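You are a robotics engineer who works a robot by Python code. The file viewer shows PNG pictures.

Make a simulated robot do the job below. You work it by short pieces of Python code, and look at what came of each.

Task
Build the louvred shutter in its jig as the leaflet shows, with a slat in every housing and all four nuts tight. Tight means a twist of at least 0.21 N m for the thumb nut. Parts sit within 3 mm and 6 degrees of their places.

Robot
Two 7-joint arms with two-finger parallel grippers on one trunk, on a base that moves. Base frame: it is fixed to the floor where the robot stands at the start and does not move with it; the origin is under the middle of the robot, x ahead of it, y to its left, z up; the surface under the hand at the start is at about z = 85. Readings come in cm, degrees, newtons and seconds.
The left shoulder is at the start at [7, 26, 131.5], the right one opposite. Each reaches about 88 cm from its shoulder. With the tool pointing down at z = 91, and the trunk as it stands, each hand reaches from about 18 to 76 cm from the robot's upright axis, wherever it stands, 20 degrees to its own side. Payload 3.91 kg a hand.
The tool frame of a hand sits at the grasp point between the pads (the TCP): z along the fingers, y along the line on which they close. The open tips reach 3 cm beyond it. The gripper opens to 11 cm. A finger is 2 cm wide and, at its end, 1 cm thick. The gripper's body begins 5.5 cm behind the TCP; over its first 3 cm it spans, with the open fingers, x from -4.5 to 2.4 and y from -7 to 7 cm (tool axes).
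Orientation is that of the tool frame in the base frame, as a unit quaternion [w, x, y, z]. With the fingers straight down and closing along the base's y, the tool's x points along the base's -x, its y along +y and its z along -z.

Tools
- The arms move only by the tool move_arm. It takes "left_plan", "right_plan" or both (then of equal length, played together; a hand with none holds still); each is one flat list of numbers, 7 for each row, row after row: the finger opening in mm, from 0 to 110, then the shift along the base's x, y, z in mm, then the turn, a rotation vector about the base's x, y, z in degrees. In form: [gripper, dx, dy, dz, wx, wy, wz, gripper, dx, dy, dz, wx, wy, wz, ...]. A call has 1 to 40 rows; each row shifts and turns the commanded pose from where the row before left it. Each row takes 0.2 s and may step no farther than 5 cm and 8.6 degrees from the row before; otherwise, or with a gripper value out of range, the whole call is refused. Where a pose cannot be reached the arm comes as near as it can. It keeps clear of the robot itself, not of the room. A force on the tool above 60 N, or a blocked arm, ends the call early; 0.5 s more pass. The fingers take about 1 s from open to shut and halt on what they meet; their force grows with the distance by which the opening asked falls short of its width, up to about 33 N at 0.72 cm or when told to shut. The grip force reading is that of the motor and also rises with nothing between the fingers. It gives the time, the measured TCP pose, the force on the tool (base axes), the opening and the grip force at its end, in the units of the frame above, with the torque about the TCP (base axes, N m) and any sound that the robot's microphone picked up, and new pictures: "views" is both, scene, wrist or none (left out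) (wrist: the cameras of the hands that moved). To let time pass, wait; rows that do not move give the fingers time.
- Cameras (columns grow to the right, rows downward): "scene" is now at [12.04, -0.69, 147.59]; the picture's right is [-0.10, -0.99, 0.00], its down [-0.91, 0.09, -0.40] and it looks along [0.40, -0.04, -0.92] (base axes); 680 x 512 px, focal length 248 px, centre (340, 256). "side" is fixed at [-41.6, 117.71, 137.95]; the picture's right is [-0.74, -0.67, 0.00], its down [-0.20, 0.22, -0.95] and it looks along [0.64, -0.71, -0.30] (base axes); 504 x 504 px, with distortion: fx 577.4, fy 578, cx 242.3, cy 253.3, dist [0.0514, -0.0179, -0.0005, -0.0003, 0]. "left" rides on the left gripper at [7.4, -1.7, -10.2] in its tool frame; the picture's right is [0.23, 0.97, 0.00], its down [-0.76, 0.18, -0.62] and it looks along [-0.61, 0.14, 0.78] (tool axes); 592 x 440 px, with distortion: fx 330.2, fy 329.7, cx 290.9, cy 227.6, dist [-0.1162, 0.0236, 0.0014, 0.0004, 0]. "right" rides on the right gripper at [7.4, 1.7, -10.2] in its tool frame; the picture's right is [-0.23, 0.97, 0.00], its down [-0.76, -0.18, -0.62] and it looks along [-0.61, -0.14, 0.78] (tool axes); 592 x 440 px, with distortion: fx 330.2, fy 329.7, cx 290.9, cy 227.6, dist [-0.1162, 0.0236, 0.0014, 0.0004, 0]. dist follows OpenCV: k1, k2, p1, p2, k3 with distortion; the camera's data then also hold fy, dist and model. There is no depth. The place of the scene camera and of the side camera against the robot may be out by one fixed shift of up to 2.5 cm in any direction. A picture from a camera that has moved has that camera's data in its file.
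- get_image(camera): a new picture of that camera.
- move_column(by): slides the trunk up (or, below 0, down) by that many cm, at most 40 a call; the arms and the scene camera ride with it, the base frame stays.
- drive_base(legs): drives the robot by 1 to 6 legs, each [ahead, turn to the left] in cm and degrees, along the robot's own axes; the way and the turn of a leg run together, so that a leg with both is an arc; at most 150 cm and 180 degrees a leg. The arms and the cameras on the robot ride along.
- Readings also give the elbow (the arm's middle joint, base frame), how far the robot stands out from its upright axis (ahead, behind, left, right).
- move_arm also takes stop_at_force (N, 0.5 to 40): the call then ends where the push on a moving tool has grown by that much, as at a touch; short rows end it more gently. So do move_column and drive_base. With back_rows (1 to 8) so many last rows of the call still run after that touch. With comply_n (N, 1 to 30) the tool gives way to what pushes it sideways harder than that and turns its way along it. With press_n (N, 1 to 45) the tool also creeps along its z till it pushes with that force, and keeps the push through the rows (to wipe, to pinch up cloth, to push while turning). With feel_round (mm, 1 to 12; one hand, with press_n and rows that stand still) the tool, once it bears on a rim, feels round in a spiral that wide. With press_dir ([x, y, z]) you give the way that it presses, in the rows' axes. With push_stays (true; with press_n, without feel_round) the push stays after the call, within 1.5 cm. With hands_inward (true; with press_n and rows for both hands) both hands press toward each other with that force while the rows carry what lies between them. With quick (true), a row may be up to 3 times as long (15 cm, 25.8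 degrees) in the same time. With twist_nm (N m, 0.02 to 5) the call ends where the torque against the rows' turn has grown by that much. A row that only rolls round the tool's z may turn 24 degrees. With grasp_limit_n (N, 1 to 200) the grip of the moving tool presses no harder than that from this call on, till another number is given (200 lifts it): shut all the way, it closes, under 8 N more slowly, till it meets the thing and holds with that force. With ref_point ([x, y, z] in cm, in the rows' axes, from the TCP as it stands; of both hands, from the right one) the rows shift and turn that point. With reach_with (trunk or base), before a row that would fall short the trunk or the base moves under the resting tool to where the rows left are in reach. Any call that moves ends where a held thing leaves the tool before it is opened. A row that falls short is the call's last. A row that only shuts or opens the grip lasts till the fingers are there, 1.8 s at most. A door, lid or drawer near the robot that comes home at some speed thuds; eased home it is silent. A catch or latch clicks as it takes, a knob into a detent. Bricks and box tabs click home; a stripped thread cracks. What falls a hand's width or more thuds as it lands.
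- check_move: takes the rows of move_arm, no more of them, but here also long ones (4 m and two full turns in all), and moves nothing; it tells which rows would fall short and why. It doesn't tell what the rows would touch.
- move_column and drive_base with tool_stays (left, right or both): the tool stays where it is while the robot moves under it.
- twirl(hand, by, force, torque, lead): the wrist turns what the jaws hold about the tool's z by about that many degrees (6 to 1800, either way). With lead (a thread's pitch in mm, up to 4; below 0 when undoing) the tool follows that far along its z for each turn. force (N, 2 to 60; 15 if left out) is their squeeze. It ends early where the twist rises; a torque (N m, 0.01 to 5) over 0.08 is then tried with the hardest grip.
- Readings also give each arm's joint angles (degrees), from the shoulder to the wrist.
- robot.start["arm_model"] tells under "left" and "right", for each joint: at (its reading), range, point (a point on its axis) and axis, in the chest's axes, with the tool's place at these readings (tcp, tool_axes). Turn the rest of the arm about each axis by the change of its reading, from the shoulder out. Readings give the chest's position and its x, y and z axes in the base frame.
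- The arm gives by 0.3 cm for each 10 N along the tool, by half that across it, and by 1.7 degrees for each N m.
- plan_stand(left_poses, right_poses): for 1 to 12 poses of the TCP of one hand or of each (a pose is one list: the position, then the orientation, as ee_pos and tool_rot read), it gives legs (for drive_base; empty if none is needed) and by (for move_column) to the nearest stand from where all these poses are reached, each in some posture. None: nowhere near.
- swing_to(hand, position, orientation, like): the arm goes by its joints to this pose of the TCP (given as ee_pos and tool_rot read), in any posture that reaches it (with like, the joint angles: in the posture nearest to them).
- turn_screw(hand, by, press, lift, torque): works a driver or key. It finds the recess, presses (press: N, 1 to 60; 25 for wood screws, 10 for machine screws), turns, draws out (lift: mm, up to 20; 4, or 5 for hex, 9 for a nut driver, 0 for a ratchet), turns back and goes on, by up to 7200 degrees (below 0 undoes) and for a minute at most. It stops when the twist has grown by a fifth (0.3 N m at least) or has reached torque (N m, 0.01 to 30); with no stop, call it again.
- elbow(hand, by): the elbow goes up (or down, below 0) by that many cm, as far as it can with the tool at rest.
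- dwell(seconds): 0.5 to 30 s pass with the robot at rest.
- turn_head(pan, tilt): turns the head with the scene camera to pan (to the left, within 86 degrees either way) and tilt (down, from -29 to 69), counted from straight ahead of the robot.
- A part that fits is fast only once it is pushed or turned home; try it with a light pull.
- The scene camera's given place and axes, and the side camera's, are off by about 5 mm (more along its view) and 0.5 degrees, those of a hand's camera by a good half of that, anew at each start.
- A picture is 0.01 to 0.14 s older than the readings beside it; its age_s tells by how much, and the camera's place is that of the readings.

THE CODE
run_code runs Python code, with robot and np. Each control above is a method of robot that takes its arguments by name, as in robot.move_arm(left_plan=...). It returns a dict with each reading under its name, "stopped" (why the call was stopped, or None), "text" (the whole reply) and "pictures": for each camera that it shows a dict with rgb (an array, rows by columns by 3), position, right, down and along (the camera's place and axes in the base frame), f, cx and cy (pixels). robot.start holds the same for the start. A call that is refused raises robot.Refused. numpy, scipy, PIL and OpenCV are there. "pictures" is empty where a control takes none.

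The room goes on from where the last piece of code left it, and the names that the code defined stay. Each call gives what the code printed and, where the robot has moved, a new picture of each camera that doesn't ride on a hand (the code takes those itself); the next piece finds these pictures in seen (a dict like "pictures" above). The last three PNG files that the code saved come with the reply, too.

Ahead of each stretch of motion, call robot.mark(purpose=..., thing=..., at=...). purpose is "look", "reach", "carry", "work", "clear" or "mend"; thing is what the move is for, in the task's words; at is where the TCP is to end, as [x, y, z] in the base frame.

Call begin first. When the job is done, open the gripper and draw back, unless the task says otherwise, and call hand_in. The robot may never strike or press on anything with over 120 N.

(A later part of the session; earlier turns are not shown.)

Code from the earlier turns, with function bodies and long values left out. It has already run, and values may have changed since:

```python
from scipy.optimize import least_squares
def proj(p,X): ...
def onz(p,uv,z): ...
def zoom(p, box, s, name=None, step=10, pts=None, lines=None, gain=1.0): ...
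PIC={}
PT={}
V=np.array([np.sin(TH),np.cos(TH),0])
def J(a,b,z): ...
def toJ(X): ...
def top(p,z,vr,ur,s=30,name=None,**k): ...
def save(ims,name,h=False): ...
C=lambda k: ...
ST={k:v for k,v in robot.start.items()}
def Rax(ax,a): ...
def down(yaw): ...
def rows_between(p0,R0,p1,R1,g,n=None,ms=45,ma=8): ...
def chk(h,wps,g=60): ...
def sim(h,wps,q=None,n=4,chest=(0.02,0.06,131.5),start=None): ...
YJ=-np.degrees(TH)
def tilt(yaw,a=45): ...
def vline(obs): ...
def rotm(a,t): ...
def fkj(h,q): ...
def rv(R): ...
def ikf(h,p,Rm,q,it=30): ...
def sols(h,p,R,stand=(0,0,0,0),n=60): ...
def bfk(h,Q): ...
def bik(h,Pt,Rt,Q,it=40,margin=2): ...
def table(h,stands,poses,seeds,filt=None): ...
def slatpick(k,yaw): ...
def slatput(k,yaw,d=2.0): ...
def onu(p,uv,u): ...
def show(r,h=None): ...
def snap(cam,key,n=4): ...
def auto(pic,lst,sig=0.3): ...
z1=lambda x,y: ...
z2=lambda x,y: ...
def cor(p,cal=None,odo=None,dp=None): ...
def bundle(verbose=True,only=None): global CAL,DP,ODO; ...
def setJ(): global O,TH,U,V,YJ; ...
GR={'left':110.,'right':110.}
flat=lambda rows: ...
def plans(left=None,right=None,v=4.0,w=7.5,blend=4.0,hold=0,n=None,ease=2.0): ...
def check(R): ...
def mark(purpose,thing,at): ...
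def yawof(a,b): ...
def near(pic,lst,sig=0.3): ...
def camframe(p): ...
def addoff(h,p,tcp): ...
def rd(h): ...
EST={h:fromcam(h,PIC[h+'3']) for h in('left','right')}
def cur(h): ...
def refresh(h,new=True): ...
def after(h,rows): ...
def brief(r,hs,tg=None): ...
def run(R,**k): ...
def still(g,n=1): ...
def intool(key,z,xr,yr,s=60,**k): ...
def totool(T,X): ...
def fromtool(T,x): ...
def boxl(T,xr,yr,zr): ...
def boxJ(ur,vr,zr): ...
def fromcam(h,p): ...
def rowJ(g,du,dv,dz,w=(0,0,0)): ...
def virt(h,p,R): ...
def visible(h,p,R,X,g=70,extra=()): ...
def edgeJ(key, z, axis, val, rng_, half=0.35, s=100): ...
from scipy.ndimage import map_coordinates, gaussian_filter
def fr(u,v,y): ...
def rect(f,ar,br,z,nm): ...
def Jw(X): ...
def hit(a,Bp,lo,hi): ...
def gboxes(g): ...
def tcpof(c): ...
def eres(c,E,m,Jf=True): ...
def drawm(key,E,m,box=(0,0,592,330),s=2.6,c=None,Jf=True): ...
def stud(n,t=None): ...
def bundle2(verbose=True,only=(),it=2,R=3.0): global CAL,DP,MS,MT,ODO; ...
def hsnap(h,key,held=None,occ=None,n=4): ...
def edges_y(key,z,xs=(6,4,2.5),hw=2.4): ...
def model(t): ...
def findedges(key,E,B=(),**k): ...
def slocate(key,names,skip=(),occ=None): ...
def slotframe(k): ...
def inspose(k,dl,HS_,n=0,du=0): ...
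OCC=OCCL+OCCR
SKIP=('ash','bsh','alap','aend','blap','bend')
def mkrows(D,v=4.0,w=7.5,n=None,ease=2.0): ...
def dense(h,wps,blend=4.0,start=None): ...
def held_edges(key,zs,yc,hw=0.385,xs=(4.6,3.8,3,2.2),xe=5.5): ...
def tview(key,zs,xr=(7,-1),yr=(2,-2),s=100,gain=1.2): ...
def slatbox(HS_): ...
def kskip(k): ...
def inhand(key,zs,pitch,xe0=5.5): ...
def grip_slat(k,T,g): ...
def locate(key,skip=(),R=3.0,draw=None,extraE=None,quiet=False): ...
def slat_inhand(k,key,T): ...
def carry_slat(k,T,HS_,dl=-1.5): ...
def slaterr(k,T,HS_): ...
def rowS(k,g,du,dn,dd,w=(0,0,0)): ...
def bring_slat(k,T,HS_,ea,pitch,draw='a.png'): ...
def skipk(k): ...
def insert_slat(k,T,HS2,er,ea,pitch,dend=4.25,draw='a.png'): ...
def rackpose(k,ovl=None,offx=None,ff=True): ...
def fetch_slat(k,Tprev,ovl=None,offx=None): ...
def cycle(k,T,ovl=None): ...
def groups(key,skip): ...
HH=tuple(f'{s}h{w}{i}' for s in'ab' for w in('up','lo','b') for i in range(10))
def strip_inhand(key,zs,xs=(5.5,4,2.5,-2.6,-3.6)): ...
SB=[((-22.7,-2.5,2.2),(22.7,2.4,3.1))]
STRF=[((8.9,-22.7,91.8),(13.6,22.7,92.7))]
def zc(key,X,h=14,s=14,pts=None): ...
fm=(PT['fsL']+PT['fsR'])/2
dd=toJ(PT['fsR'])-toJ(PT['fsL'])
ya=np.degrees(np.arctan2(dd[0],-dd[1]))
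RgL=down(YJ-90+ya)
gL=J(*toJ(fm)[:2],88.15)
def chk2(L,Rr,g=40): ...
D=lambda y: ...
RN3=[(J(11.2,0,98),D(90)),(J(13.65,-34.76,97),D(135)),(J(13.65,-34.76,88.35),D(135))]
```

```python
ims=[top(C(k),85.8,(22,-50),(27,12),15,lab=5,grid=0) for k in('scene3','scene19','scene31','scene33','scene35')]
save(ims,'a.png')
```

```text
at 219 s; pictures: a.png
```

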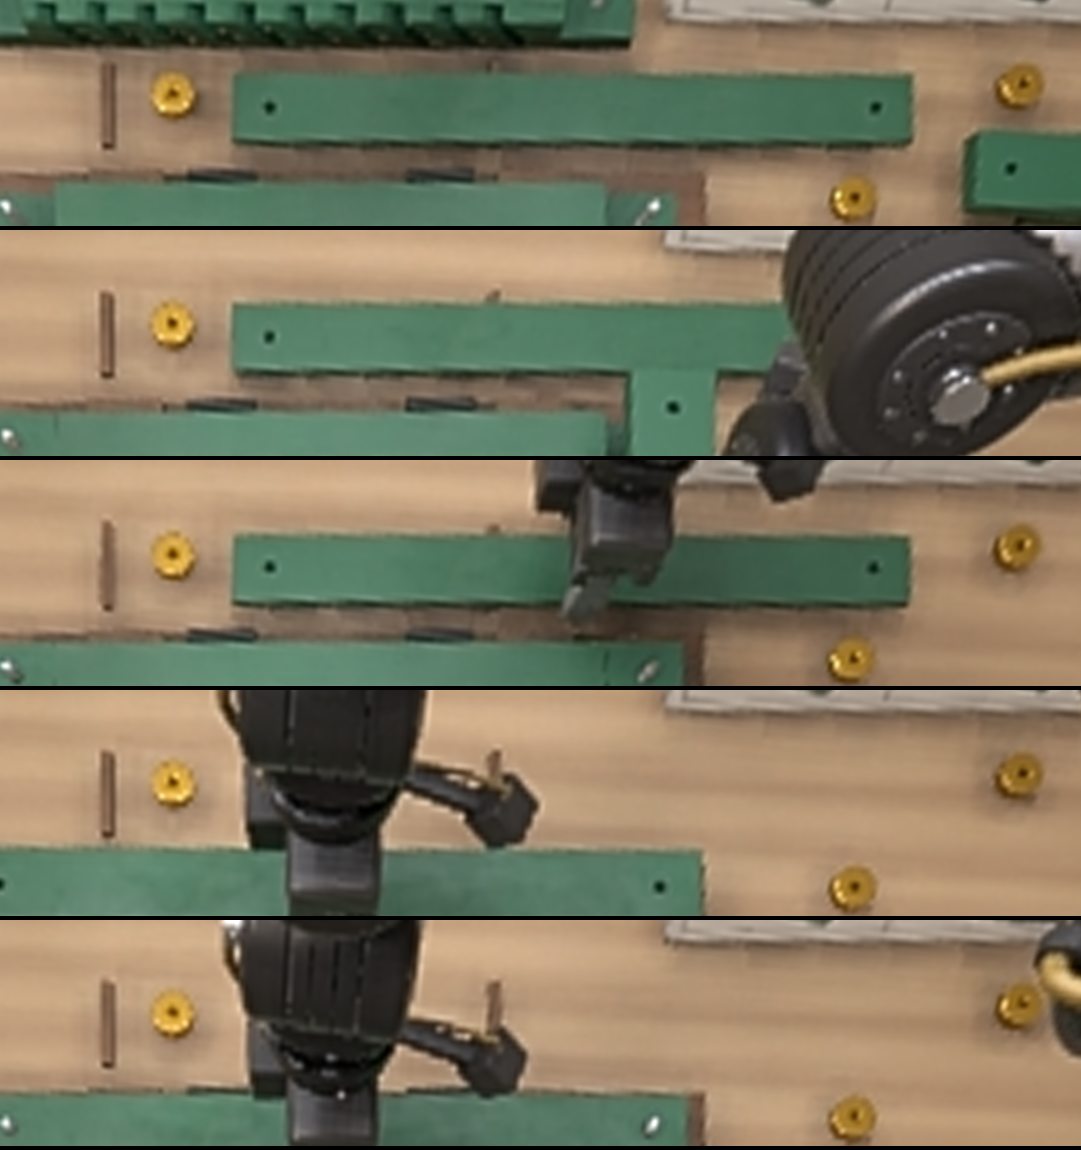

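```python
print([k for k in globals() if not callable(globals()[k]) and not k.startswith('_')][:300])
save([zoom(PIC['scene0'],(0,0,680,512),1.5,None,50)],'a.png')
save([zoom(PIC['left35'],(300,0,592,330),3,None,20,gain=1.3)],'b.png')
save([zoom(PIC['side0'],(0,0,504,504),2,None,50,gain=1.2)],'c.png')
```

```text
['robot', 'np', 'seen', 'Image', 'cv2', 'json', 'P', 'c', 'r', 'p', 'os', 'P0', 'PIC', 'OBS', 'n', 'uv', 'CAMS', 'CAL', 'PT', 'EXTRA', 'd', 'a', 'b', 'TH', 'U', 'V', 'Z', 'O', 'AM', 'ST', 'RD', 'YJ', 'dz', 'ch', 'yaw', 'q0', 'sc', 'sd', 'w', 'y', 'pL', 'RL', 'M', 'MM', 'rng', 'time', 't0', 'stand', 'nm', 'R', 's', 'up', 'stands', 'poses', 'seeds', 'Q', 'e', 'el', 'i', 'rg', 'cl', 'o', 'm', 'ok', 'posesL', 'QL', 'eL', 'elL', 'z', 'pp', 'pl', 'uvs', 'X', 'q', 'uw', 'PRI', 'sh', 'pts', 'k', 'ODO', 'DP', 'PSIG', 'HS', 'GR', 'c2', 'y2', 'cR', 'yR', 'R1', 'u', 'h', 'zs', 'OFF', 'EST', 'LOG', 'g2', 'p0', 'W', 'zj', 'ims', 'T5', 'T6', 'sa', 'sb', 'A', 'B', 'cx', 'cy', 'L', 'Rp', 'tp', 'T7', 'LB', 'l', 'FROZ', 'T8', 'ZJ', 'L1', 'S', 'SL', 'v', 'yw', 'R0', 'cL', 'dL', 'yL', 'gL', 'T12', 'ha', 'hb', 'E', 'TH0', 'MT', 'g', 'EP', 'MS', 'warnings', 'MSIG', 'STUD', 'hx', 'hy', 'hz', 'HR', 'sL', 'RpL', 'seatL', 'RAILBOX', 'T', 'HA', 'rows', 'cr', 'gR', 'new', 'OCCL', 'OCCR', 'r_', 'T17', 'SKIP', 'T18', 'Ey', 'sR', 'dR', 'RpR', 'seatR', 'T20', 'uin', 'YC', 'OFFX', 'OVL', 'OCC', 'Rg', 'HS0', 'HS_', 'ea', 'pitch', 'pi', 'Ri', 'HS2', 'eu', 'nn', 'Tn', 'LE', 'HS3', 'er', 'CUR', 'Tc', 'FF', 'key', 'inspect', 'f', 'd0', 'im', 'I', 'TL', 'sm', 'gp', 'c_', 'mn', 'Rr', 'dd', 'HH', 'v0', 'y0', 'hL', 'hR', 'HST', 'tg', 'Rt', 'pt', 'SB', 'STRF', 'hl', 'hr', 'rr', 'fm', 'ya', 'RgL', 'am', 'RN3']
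at 219 s; pictures: a.png, b.png, c.png
```

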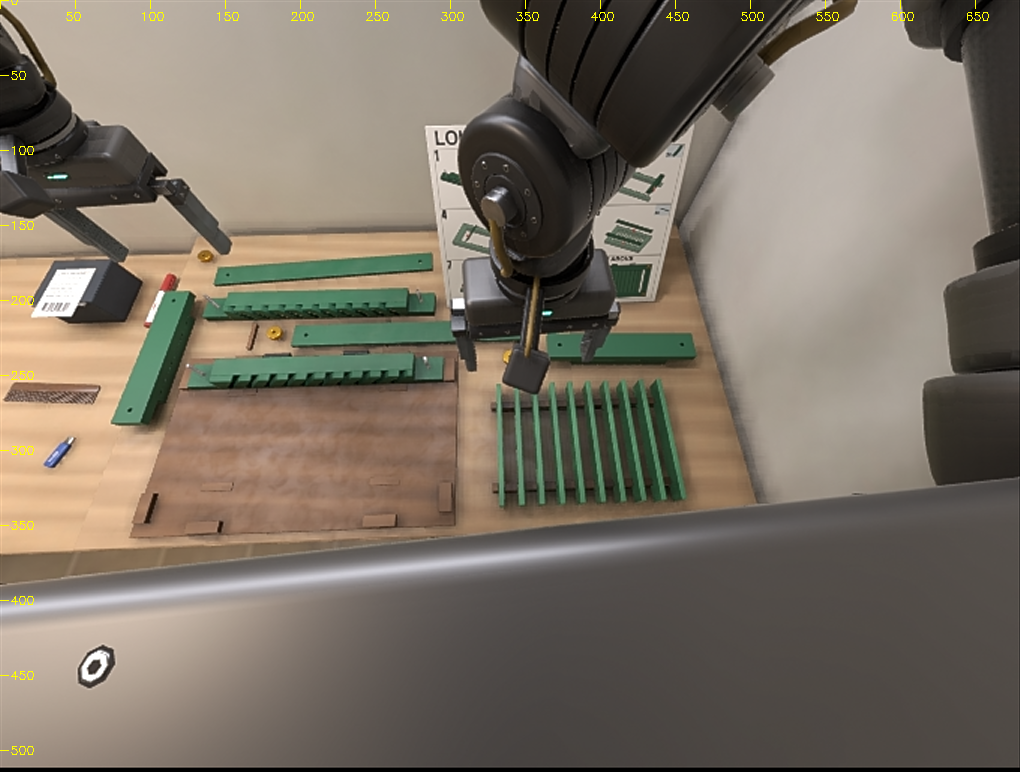

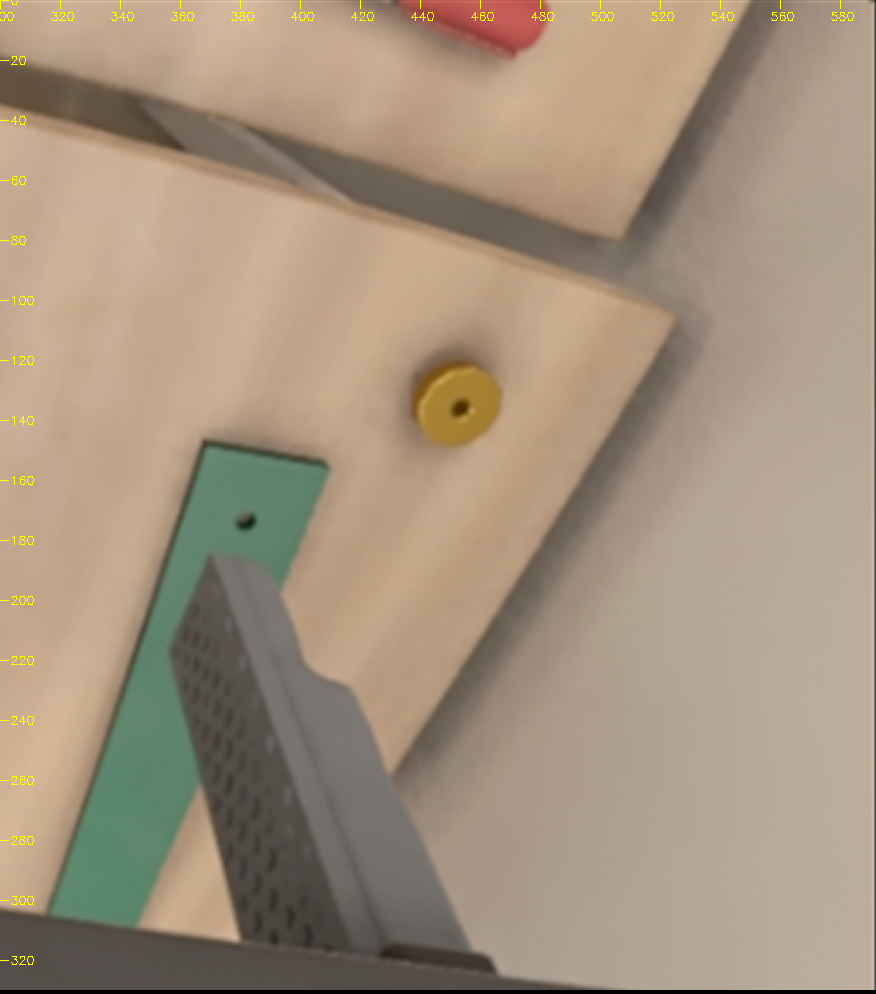

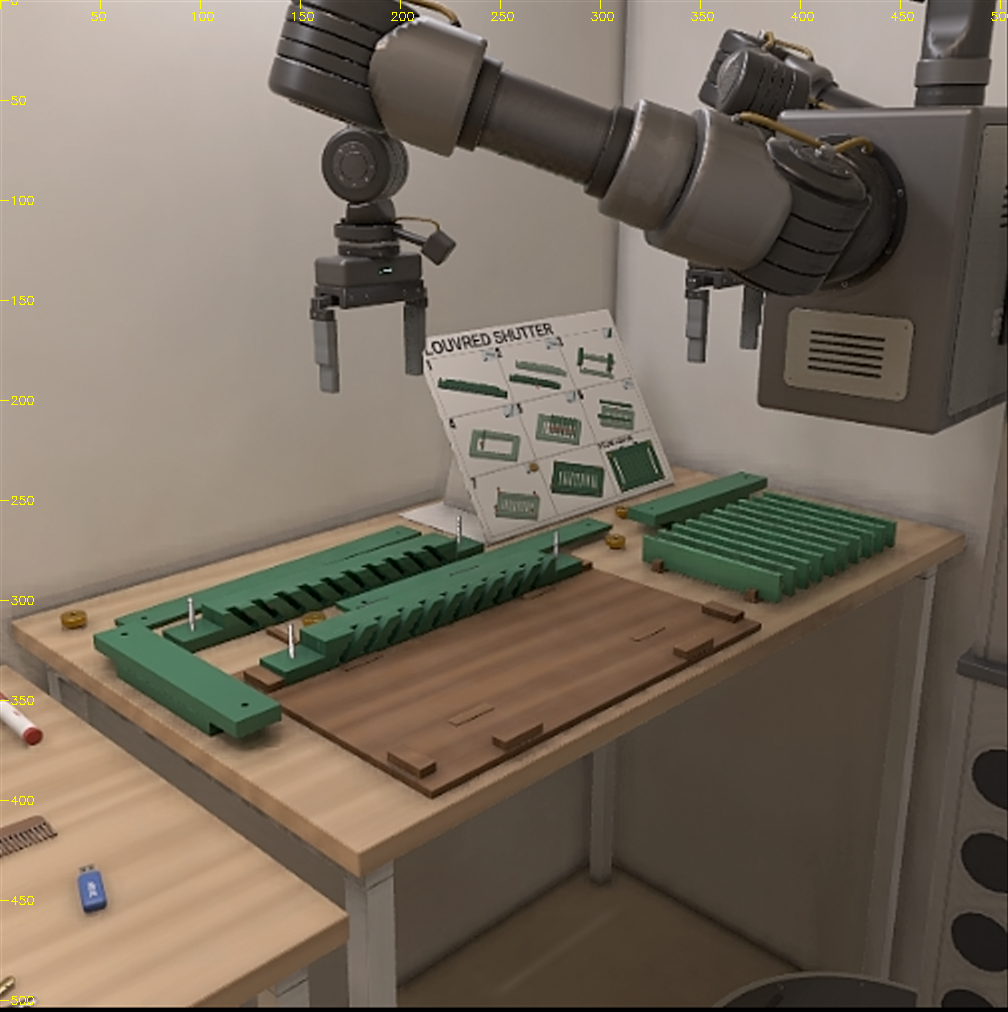

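```python
for uv in((525,106),(480,183),(433,256)): print('table edge',toJ(onz(C('left35'),uv,85.05)).round(1))
for uv in((233,187),(300,183),(370,180)): print('table edge scene',toJ(onz(C('scene35'),uv,85.05)).round(1))
for uv in((205,491),(250,463),(290,438),(303,430),(340,452),(370,470)): print('floor line',toJ(onz(C('side0'),uv,0)).round(1))
save([zoom(PIC['scene35'],(500,0,680,200),5,None,20,gain=1.2)],'a.png')
save([zoom(PIC['side35'],(260,0,360,160),6,None,20,gain=1.2),zoom(PIC['side0'],(180,400,380,504),4,None,20,gain=1.8)],'b.png')
```

```text
table edge [46.6 33.9 85. ]
table edge [46.8 24.8 85. ]
table edge [46.8 13.4 85. ]
table edge scene [46.6 33.6 85. ]
table edge scene [46.4  9.2 85. ]
table edge scene [ 45.7 -16.6  85. ]
floor line [ 47.4 -24.8   0. ]
floor line [ 46.8 -46.1   0. ]
floor line [ 46.3 -67.8   0. ]
floor line [ 46.1 -75.5   0. ]
floor line [ 27.5 -74.8   0. ]
floor line [ 13.9 -74.2   0. ]
at 219 s; pictures: a.png, b.png
```

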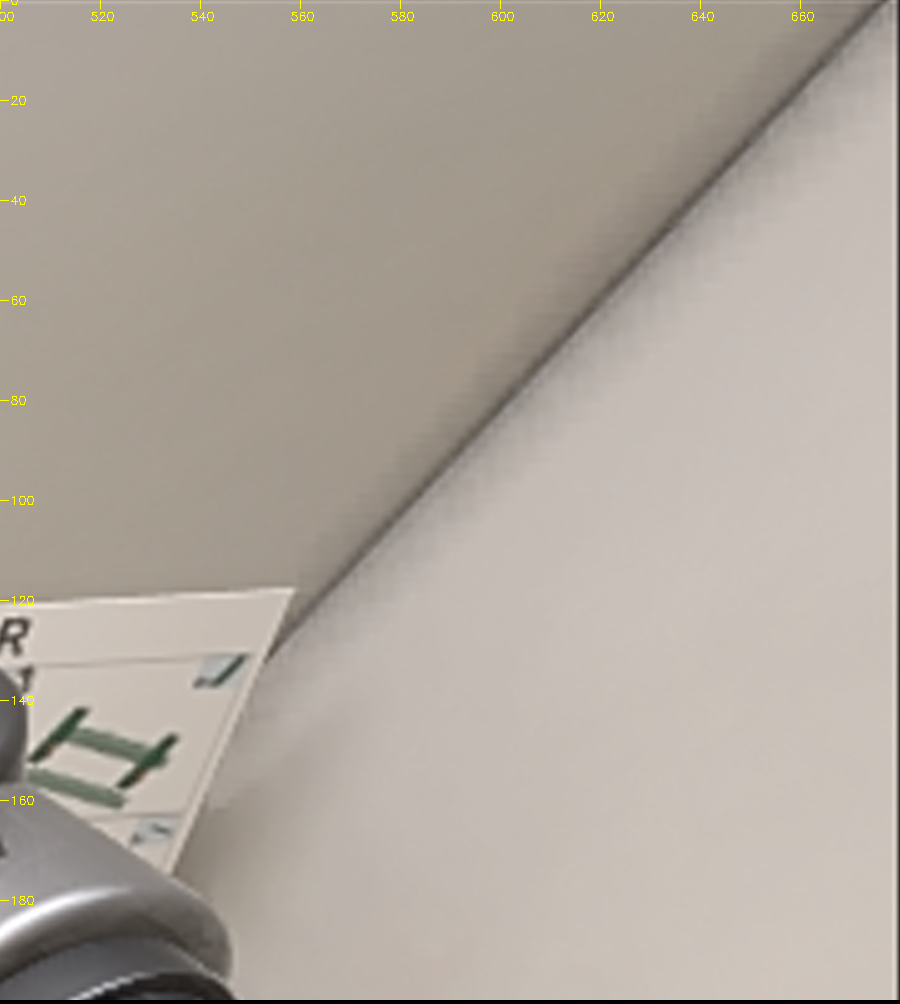

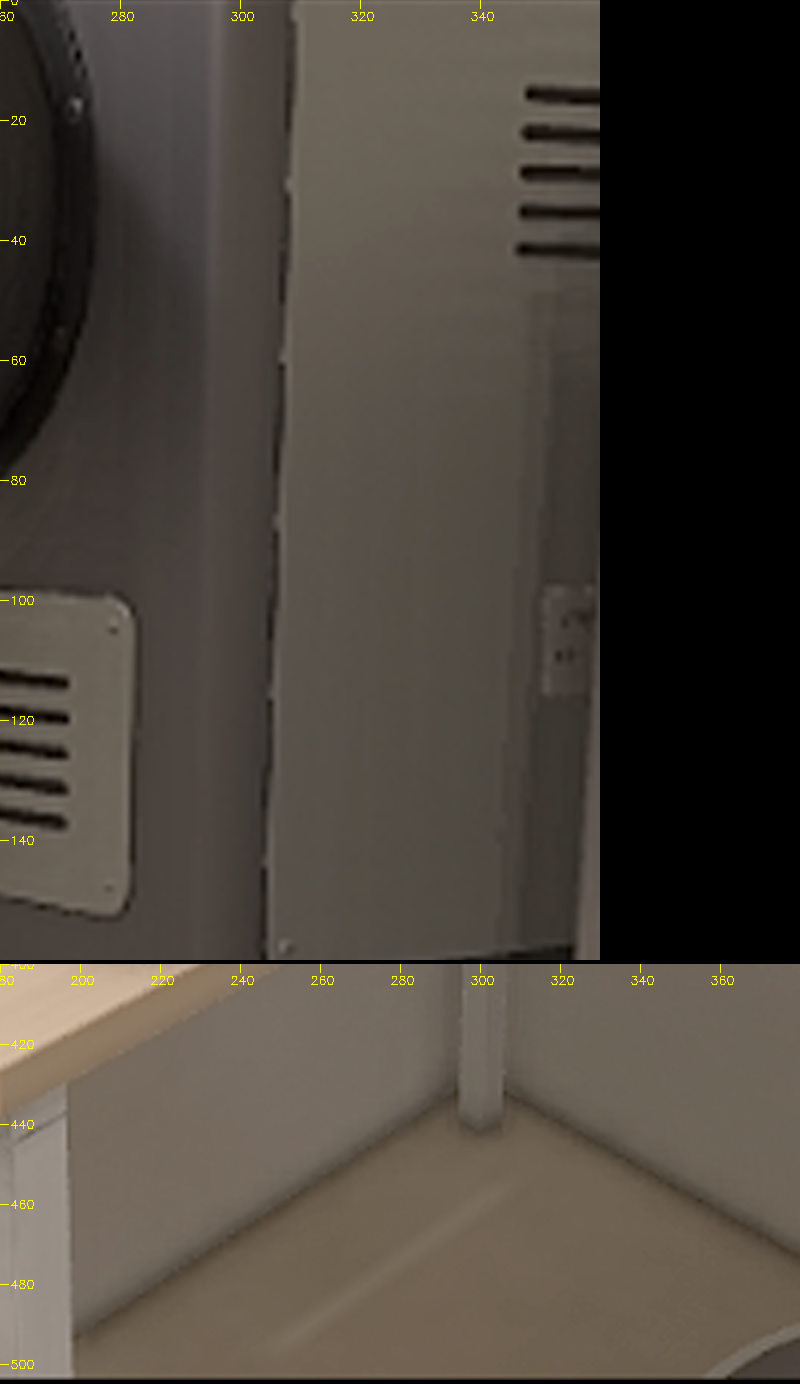

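```python
refresh('right',False); refresh('left',False); pR,R0=cur('right'); pL,RL0=cur('left'); GR['right']=55; GR['left']=66
n3=toJ(PT['N3']); hovR=J(n3[0],n3[1]+0.1,90.6); hovL=gL+[0,0,1.8]
WR=[(pR+[0,0,1.5],R0,55,1.5),(pR+[0,0,6.5],R0,55),(J(13,-29,98),D(90),45),(hovR+[0,0,5.5],D(90),40),(hovR,D(90),40,1.8)]
WL=[(hovL+[0,0,8],RgL,60),(hovL,RgL,58,1.8)]
RR=plans(right=WR,v=4,blend=[.3,4,4,3])['right']; RR=still(55,3)+RR
RL=plans(left=WL,v=4,blend=[6],n=len(RR))['left']
R={'left':RL,'right':RR}; c_=check(R); assert 'every row' in c_['text']
print(min(toJ(p)[2] for p,*_ in dense('right',WR,[.3,4,4,3]) if -25<toJ(p)[1]<-15))
mark('reach','second cover strip (left hand), thumb nut (right hand, after letting go of the first strip)',gL)
r=run(R); assert r['stopped'] is None
hsnap('right','r36',None,OCC); hsnap('left','left36',None,OCC)
save([zoom(C('r36'),(0,0,592,330),2,None,20,pts=[PT['N3']]),zoom(C('left36'),(0,0,592,330),2,None,20,pts=[PT[k] for k in('N2','fsR','fsL')])],'a.png')
```

```text
20 rows: every row is in reach
98.11971966187211
left J [36.55  3.67 90.1 ] yaw -86.6 err [0.16 0.15 0.15] [ 0.2  -0.26  0.11] rd [-0.18  0.22  0.  ] 
  F_J [-0.1 -0.3 -0.1] T_J [0.   0.   0.02] w 5.88 0.0 q [69.1, -9.2, -132.2, 19.9, -54.1, 25.3, 59.6] el [50.66, 41.44, 127.04]
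right J [ 13.61 -34.7   90.67] yaw 89.98 err [-0.04 -0.04  0.07] [ 0.19 -0.13 -0.02] rd [ 0.18  0.   -0.06] 
  F_J [0.2 0.1 1.3] T_J [-0.04 -0.    0.  ] w 3.98 0.0 q [73.7, 34.6, -117.7, 89.0, -52.4, -12.6, 42.6] el [32.14, -18.97, 131.83]
  t 223.4 chest z 142.14 []
at 223 s; pictures: scene, side, a.png
```

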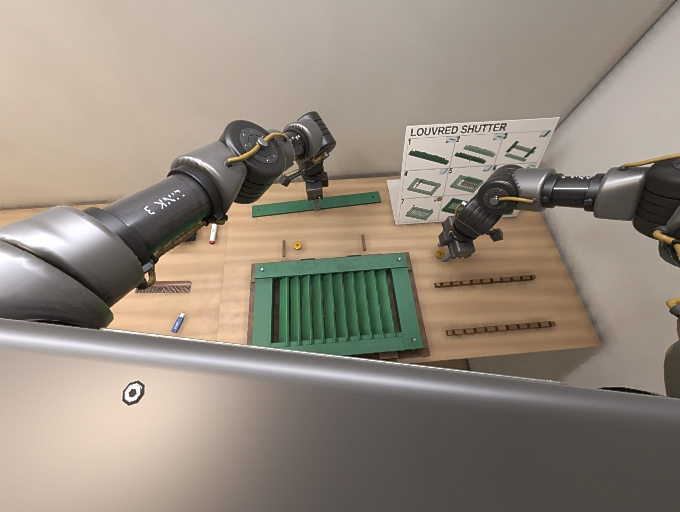

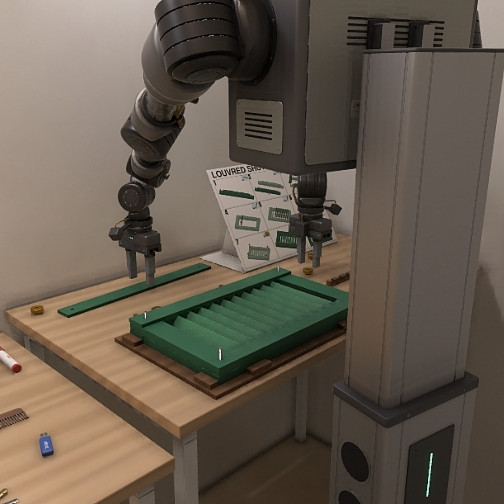

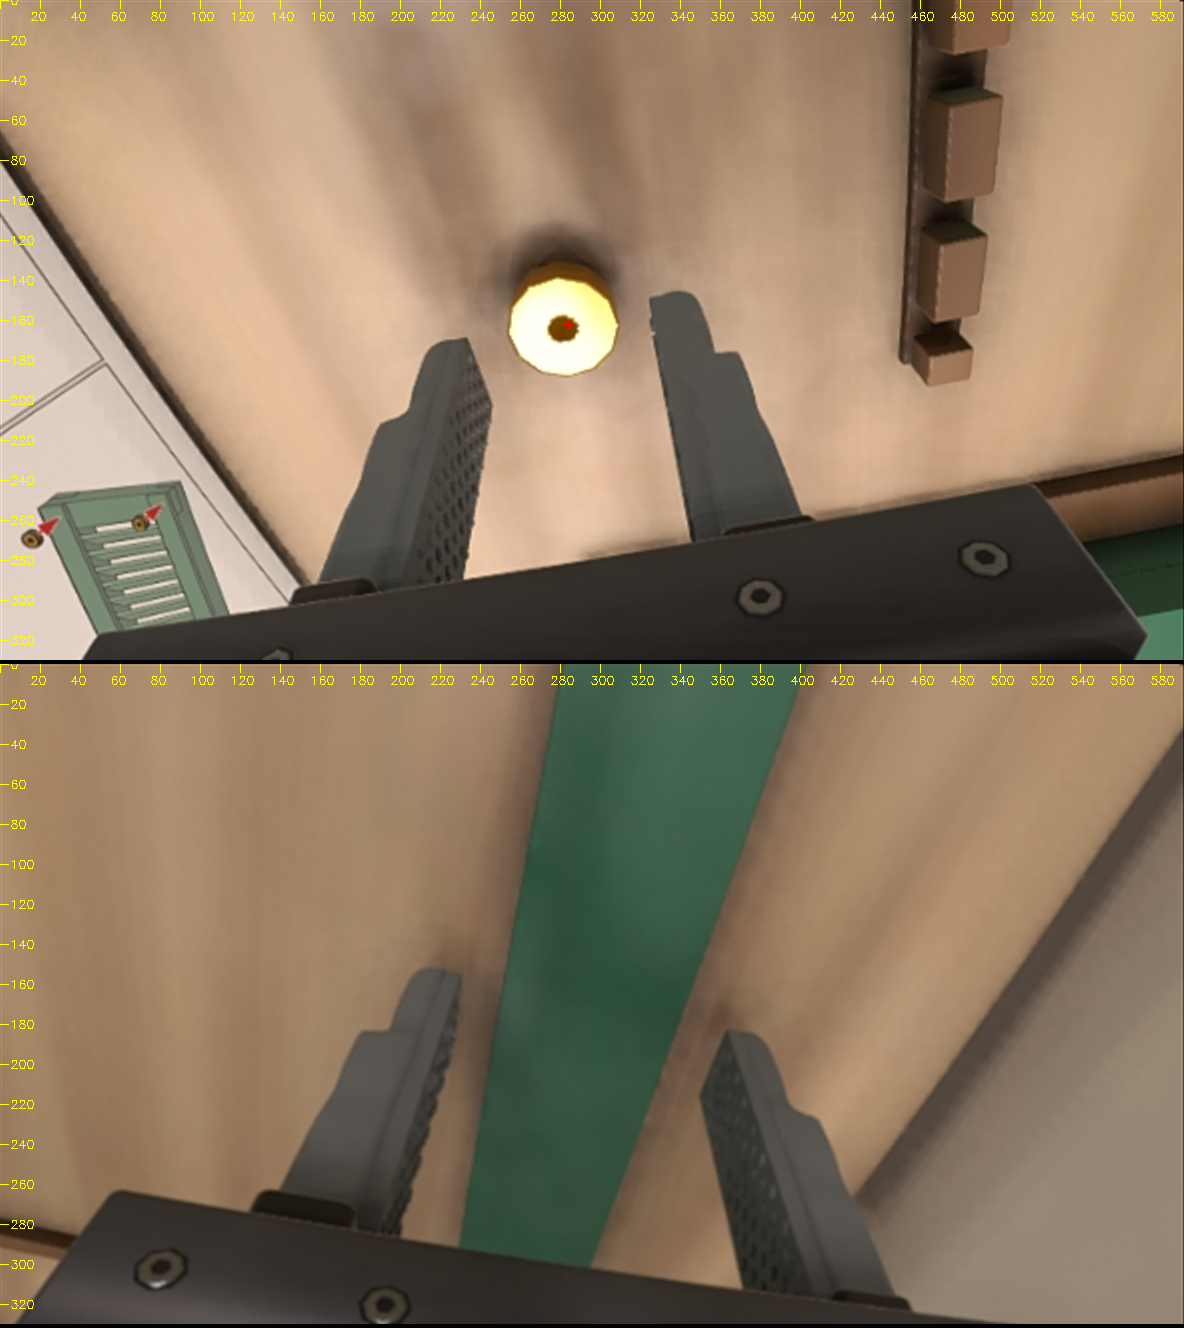

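```python
def nutfit(key,zs,c0=(0,0),r0=1.2,draw=None):
    p,R=tcpof(C(key)); M=R.as_matrix(); o=p+M[:,2]*zs; c=C(key); im=gaussian_filter(PIC[key]['rgb'].astype(float),(0.5,0.5,0)); cx=np.array(c0,float)
    th=np.radians(np.arange(0,360,3)); out={}
    for nm,rr,hw in(('hole',0.3,0.17),('rim',r0,0.2)):
      for it in range(3):
        t=np.linspace(rr-hw,rr+hw,61); P2=cx+t[None,:,None]*np.c_[np.cos(th),np.sin(th)][:,None]
        uv=proj(c,(o+P2[...,:1]*M[:,0]+P2[...,1:]*M[:,1]).reshape(-1,3)).reshape(len(th),-1,2)
        I=np.stack([map_coordinates(im[...,k],[uv[...,1],uv[...,0]],order=1,mode='nearest') for k in range(3)],-1)
        g=np.linalg.norm(np.gradient(gaussian_filter(I,(0,2,0)),axis=1),axis=2); rad=t[g.argmax(1)]; P=cx+rad[:,None]*np.c_[np.cos(th),np.sin(th)]
        if nm=='hole':
            s=least_squares(lambda x:np.linalg.norm(P-x[:2],axis=1)-x[2],[*cx,rr],loss='cauchy',f_scale=.02)
        else:
            def f(x):
                d=P-x[:2]; a=(np.arctan2(d[:,1],d[:,0])-np.radians(x[3])+np.pi/12)%(np.pi/6)-np.pi/12; return np.linalg.norm(d,axis=1)*np.cos(a)-x[2]
            s=min([least_squares(f,[*cx,rr,a0],loss='cauchy',f_scale=.015) for a0 in(0,10,20)],key=lambda s:s.cost); s.x[3]=(s.x[3]+15)%30-15
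        cx=s.x[:2]
      out[nm]=s.x; print('  ',nm,s.x.round(3),'res',np.median(abs(s.fun)).round(3))
    if draw: save([tview(key,zs,(cx[0]+2,cx[0]-2),(cx[1]+2,cx[1]-2),150,1.0)],draw)
    return out
TR=tcpof(C('r36')); zsn=TR[0][2]-86.3
c0=totool(TR,onz(C('r36'),(281.5,164),86.3)); print(c0,zsn)
nf=nutfit('r36',zsn,c0[:2],draw='a.png')
TL=tcpof(C('left36')); zsL=TL[0][2]-85.73; print(zsL); y0,yw,w=strip_inhand('left36',zsL,(5.5,4,2.5,1,-1,-2.6,-4))
print(totool(TL,PT['fsL']).round(2),totool(TL,PT['fsR']).round(2))
```

```text
[-0.00129624 -0.17515456  4.37386365] 4.373476656617626
   hole [-0.013 -0.192  0.368] res 0.011
   rim [-0.014 -0.191  1.296 -6.356] res 0.007
4.365098102099822
  ym [0.07  0.07  0.068 0.06  0.061 0.055 0.065] w [4.496 4.491 4.49  4.491 4.487 4.499 4.5  ] yaw 0.06 y0 0.063
[19.84 -0.14  4.43] [-20.15  -0.22   4.29]
at 223 s; pictures: a.png
```

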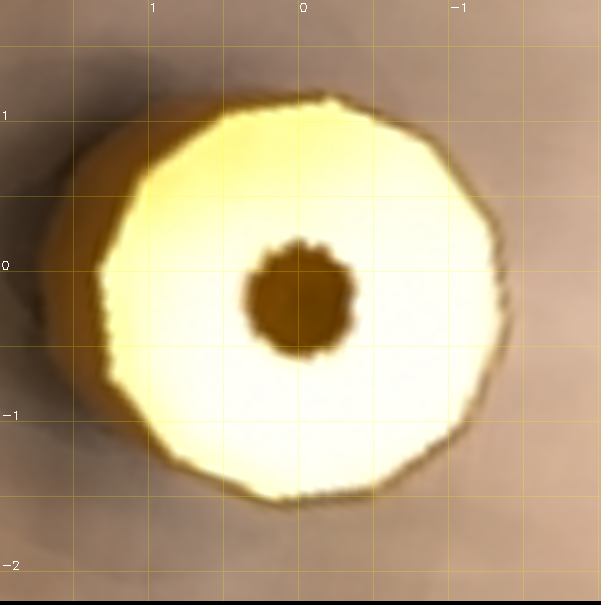

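```python
RL=[rowJ(58,0.07,0,-0.7),rowJ(56,0,0,-0.75),rowJ(54,0,0,-0.42)]+still(0,1)
RR=[rowJ(40,0.08,0,-0.8,(0,0,3.2)),rowJ(38,0,0,-0.9,(0,0,3.2)),rowJ(36,0,0,-0.5)]+still(0,1)
R={'left':RL,'right':RR}; c_=check(R); assert 'every row' in c_['text']
mark('reach','second cover strip (left hand), thumb nut (right hand)',gL)
r=run(R)
NB=[((-1.5,-1.5,2),(1.5,1.4,3.5))]
hsnap('right','r37',NB,OCC); hsnap('left','left37',SB,OCC)
TR=tcpof(C('r37')); zsn=TR[0][2]-86.3; print(zsn); nf=nutfit('r37',zsn,(0,-0.1),1.3,draw='a.png')
TL=tcpof(C('left37')); zsL=TL[0][2]-85.73; print(zsL); y0,yw,w=strip_inhand('left37',zsL,(5.5,4,2.5,-2.6,-3.6))
print(totool(TL,PT['fsL']).round(2),totool(TL,PT['fsR']).round(2))
save([zoom(C('r37'),(0,0,592,330),2,None,20),zoom(C('left37'),(0,0,592,330),2,None,20)],'b.png')
```

```text
4 rows: every row is in reach
left J [36.41  3.6  88.23] yaw -86.73 err [-0.21 -0.07  0.01] [-0.11  0.16 -0.13] rd [-0.26  0.11  0.09] 
  F_J [0.4 0.3 1. ] T_J [-0.12  0.03  0.  ] w 4.43 33.6 q [66.2, -11.8, -147.8, 16.1, -43.8, 36.2, 70.7] el [48.96, 40.52, 125.21]
right J [ 13.51 -34.75  88.44] yaw 95.98 err [-0.18 -0.05 -0.04] [-0.05 -0.39 -0.41] rd [0.02 0.04 0.02] 
  F_J [-0.2  0.2 -0.5] T_J [ 0.03  0.03 -0.01] w 2.59 33.2 q [71.9, 33.0, -120.4, 85.4, -48.2, -12.2, 35.1] el [32.66, -18.26, 130.49]
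  t 225.4 chest z 142.47 []
2.136543864594884
   hole [-0.103 -0.087  0.372] res 0.013
   rim [-0.103 -0.087  1.295  1.205] res 0.007
2.5042738119442305
  ym [-0.025 -0.032 -0.035 -0.176 -0.045] w [4.486 4.489 4.485 4.73  4.472] yaw 0.55 y0 -0.074
[19.92 -0.03  2.54] [-20.07  -0.02   2.47]
at 225 s; pictures: scene, side, a.png, b.png
```

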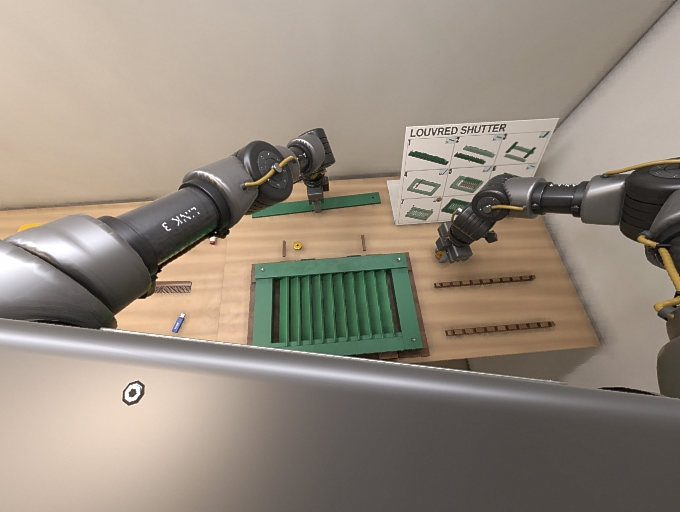

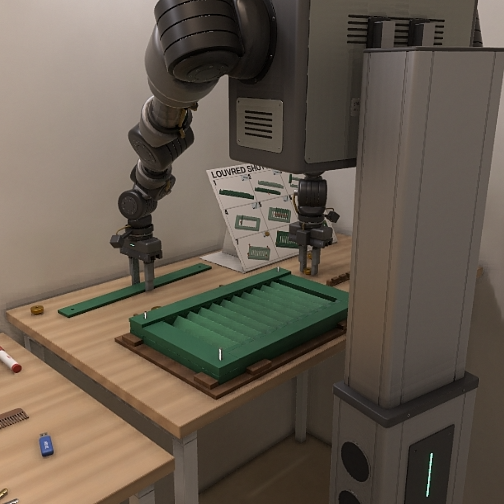

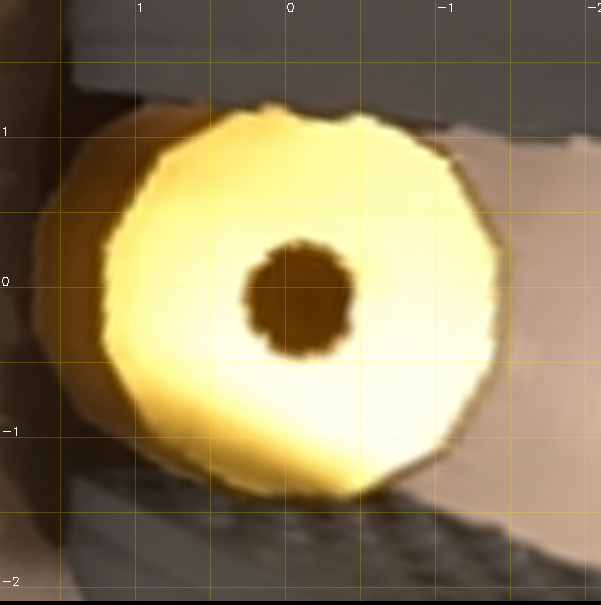

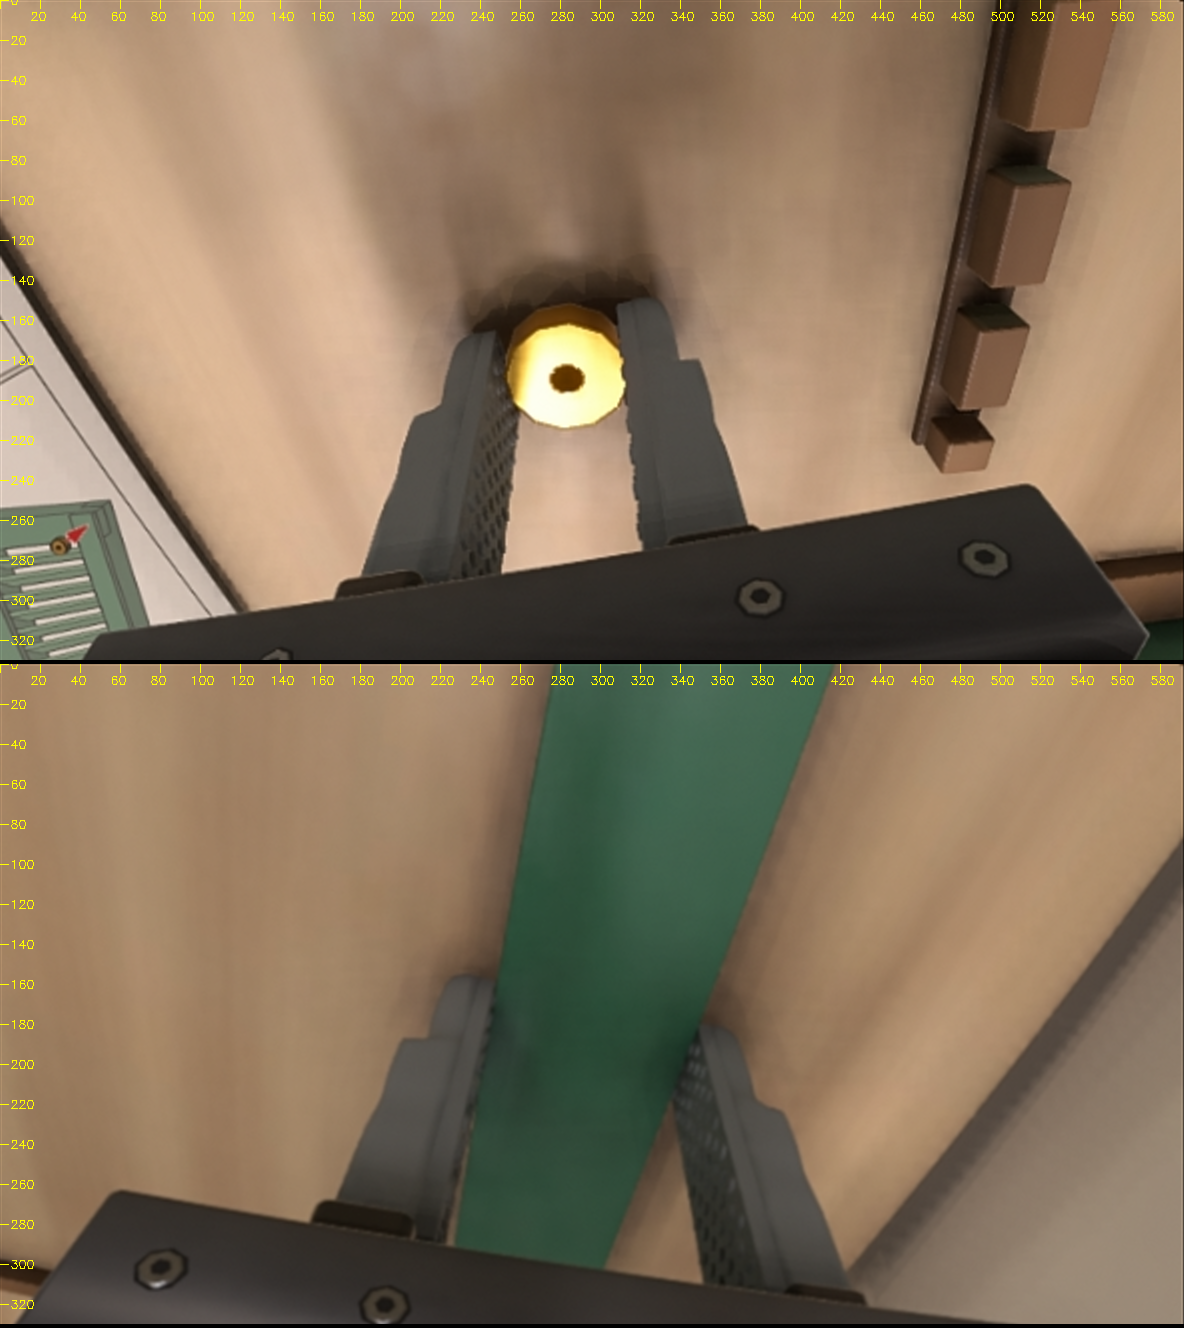

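```python
HN={'right':np.array([-0.103,-0.087,2.137])}
HSL=dict(L=totool(TL,PT['fsL']),R=totool(TL,PT['fsR'])); zsL=2.48
for n in'LR': HSL[n][1]=-0.03; HSL[n][2]+=zsL-2.505
print(HSL)
hr=stud('s3R')+[0,0,1.3]
for yw_ in(75,90,96):
  for P_ in((-4,-27,99.5),(-4,-27,98),(-2,-27,98),(-6,-27,99),(0,-27,98)):
    print(yw_,P_,[visible('right',J(*P_),D(yw_),X,26,NB) for X in(hr,hr-[0,0,3.4],J(-13.48,-22.4,89.2),J(-9,-17.5,89.2))])
```

```text
{'L': array([19.91657008, -0.03      ,  2.51067226]), 'R': array([-20.06966017,  -0.03      ,   2.44683688])}
75 (-4, -27, 99.5) [[443.0, 185.0], [425.0, 160.0], [447.0, 117.0], [404.0, 198.0]]
75 (-4, -27, 98) [[452.0, 199.0], [432.0, 171.0], [457.0, 125.0], [409.0, 210.0]]
75 (-2, -27, 98) [[485.0, 185.0], [461.0, 158.0], [488.0, 112.0], [436.0, 199.0]]
75 (-6, -27, 99) [[414.0, 202.0], [400.0, 175.0], [421.0, 132.0], [380.0, 212.0]]
75 (0, -27, 98) [[519.0, 172.0], [491.0, 146.0], [520.0, 98.0], [464.0, 188.0]]
90 (-4, -27, 99.5) [[418.0, 217.0], [403.0, 189.0], [433.0, 154.0], [375.0, 220.0]]
90 (-4, -27, 98) [[425.0, 231.0], [409.0, 201.0], [441.0, 165.0], [379.0, 232.0]]
90 (-2, -27, 98) [[456.0, 225.0], [437.0, 195.0], [471.0, 159.0], [406.0, 228.0]]
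90 (-6, -27, 99) [[389.0, 227.0], [378.0, 198.0], [407.0, 163.0], None]
90 (0, -27, 98) [[488.0, 219.0], [465.0, 190.0], [501.0, 154.0], [432.0, 223.0]]
96 (-4, -27, 99.5) [[406.0, 227.0], [393.0, 199.0], [426.0, 168.0], None]
96 (-4, -27, 98) [[412.0, 242.0], [399.0, 211.0], [433.0, 178.0], None]
96 (-2, -27, 98) [[443.0, 238.0], [426.0, 208.0], [462.0, 176.0], [392.0, 237.0]]
96 (-6, -27, 99) [[378.0, 235.0], [368.0, 206.0], [400.0, 174.0], None]
96 (0, -27, 98) [[473.0, 235.0], [453.0, 205.0], [490.0, 173.0], [418.0, 234.0]]
at 225 s; pictures: none, as the robot has not moved
```

```python
EST['left']=TL; EST['right']=TR; GR['left']=0; GR['right']=0
tg=(stud('s3L')+stud('s3R'))/2+0.04*V; tg[2]=91.33+0.55+0.7; ds=toJ(stud('s3R'))-toJ(stud('s3L')); ys=np.degrees(np.arctan2(ds[0],-ds[1])); print(toJ(stud('s3L')),toJ(stud('s3R')),ys)
Rt=D(-90+ys); pt=tg-Rt.apply((HSL['L']+HSL['R'])/2); print(toJ(pt))
pL,RL0=TL; pR,R0=TR
WL=[(pL+[0,0,1.5],RL0,0,1.2),(pL+[0,0,9.6],RL0,0),(pt+[0,0,2.8],Rt,0),(pt,Rt,0,1.2)]
waitR=J(-4,-27.3,98.5)
WR=[(pR+[0,0,1.5],R0,0,1.2),(pR+[0,0,9],R0,0),(waitR,D(90),0)]
R=plans(left=WL,v=3.6,blend=[.3,5,2.5]); R['right']=plans(right=WR,v=3,blend=[.3,6],n=len(R['left']))['right']
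c_=check(R)
p=pL.copy(); q=pR.copy()
for a,b in zip(R['left'],R['right']): p=p+np.array(a[1:4])/10; q=q+np.array(b[1:4])/10; print(toJ(p).round(1),toJ(q).round(1))
```

```text
[-11.1903473   20.03579521  91.32055948] [-11.28375616 -19.96409573  91.32055948] -0.13379845489071263
[-11.20687306   0.15232452  95.05875457]
22 rows: every row is in reach
[36.4  3.6 88.5] [ 13.5 -34.8  88.6]
[36.4  3.6 89.4] [ 13.5 -34.8  89. ]
[36.4  3.6 91. ] [ 13.5 -34.8  89.6]
[36.4  3.6 93.8] [ 13.5 -34.8  90.3]
[35.1  3.5 96.9] [ 13.5 -34.8  91.2]
[31.7  3.3 97.8] [ 13.5 -34.8  92.5]
[28.2  3.  97.8] [ 13.5 -34.7  94. ]
[24.7  2.7 97.8] [ 13.1 -34.6  95.4]
[21.1  2.5 97.8] [ 12.2 -34.2  96.5]
[17.6  2.2 97.8] [ 11.  -33.7  97.2]
[14.1  2.  97.8] [  9.7 -33.1  97.6]
[10.5  1.7 97.8] [  8.3 -32.6  97.7]
[ 7.   1.5 97.8] [  7.  -32.   97.8]
[ 3.4  1.2 97.9] [  5.6 -31.4  97.9]
[-0.1  1.  97.9] [  4.2 -30.8  98. ]
[-3.6  0.7 97.9] [  2.9 -30.2  98.1]
[-7.1  0.5 97.9] [  1.5 -29.6  98.2]
[-9.6  0.3 97.8] [  0.1 -29.1  98.3]
[-10.8   0.2  97.3] [ -1.3 -28.5  98.3]
[-11.2   0.2  96.2] [ -2.6 -27.9  98.4]
[-11.2   0.2  95.4] [ -3.7 -27.4  98.5]
[-11.2   0.2  95.1] [ -4.  -27.3  98.5]
at 225 s; pictures: scene, side
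```

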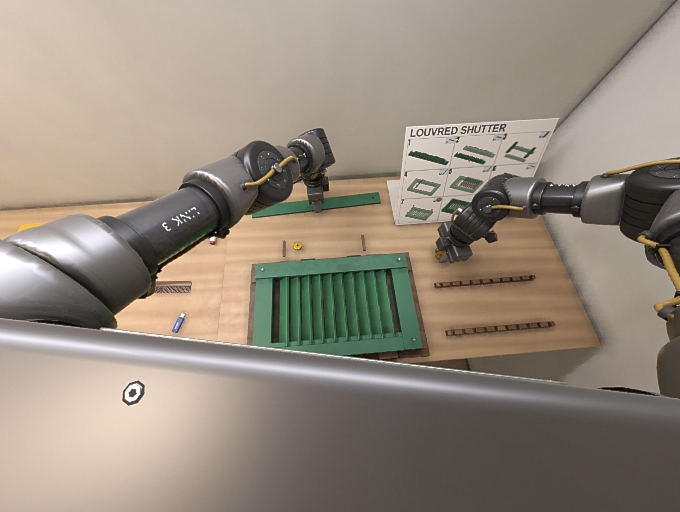

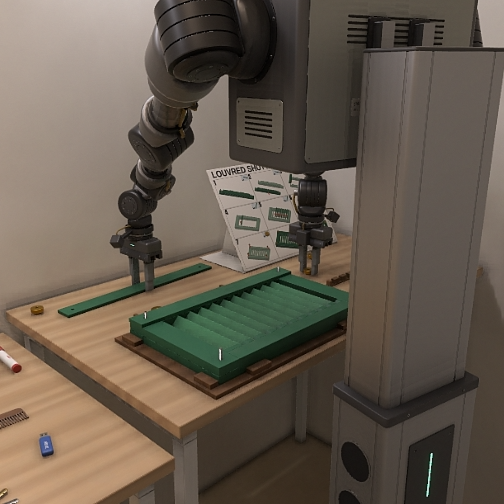

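```python
snap('side','side37',8); snap('scene','scene37',8)
mark('carry','second cover strip (left hand); thumb nut toward its stud (right hand)',pt-[0,0,2.6])
r=run(R); assert r['stopped'] is None
STRN=[((-13.6,-22.7,91.8),(-8.9,22.7,92.7))]; STRF=[((8.95,-22.55,89.2),(13.5,22.55,89.95))]
hsnap('right','r38',NB,OCC+STRN+STRF); hsnap('left','left38',SB,OCC+STRF); snap('side','side38',8); snap('scene','scene38',8)
SK2=SKIP+kskip(9)+HH+('plate','pbot')
TR=locate('r38',skip=SK2,R=5,draw='a.png')
y0,yw,w=strip_inhand('left38',zsL,(5.5,4,2.5,-3.6))
save([zoom(C('left38'),(0,0,592,330),2,None,20)],'b.png')
hl=stud('s3L')+[0,0,1.3]; hr=stud('s3R')+[0,0,1.3]
save([np.hstack([zc('side37',hl),zc('side38',hl,pts=[hl]),zc('scene37',hr)]),np.hstack([zc('scene38',hr,pts=[hr]),zc('r38',hr,49,4,pts=[hr])])],'c.png')
```

```text
left J [-11.17   0.27  94.84] yaw -90.29 err [ 0.03  0.11 -0.22] [-0.16  0.02 -0.15] rd [-0.01  0.04  0.08] 
  F_J [-0.6  0.3 -1.3] T_J [-0.03 -0.    0.02] w 4.43 32.7 q [66.1, -21.5, -127.9, 119.5, -76.1, -33.4, 154.9] el [45.43, 34.73, 126.7]
right J [ -3.91 -27.2   98.57] yaw 90.24 err [0.09 0.1  0.07] [0.13 0.18 0.24] rd [ 0.27 -0.16 -0.12] 
  F_J [ 0.2 -0.1 -0.9] T_J [ 0.02 -0.04 -0.04] w 2.57 33.6 q [76.6, 35.7, -123.0, 133.9, -65.8, -35.3, 82.6] el [31.74, -19.59, 133.37]
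  t 230.2 chest z 142.43 []
r38 edges 25 med 0.26 dp [-0.12 -0.11 -0.13 -0.06 -0.02  0.27] sd [0.05 0.07 0.1  0.12 0.11 0.15] TCP J [ -4.02 -27.32  98.45]
  ym [-0.045 -0.039 -0.034 -0.095] w [4.451 4.466 4.483 4.528] yaw 0.36 y0 -0.066
at 230 s; pictures: scene, side, a.png, b.png, c.png
```

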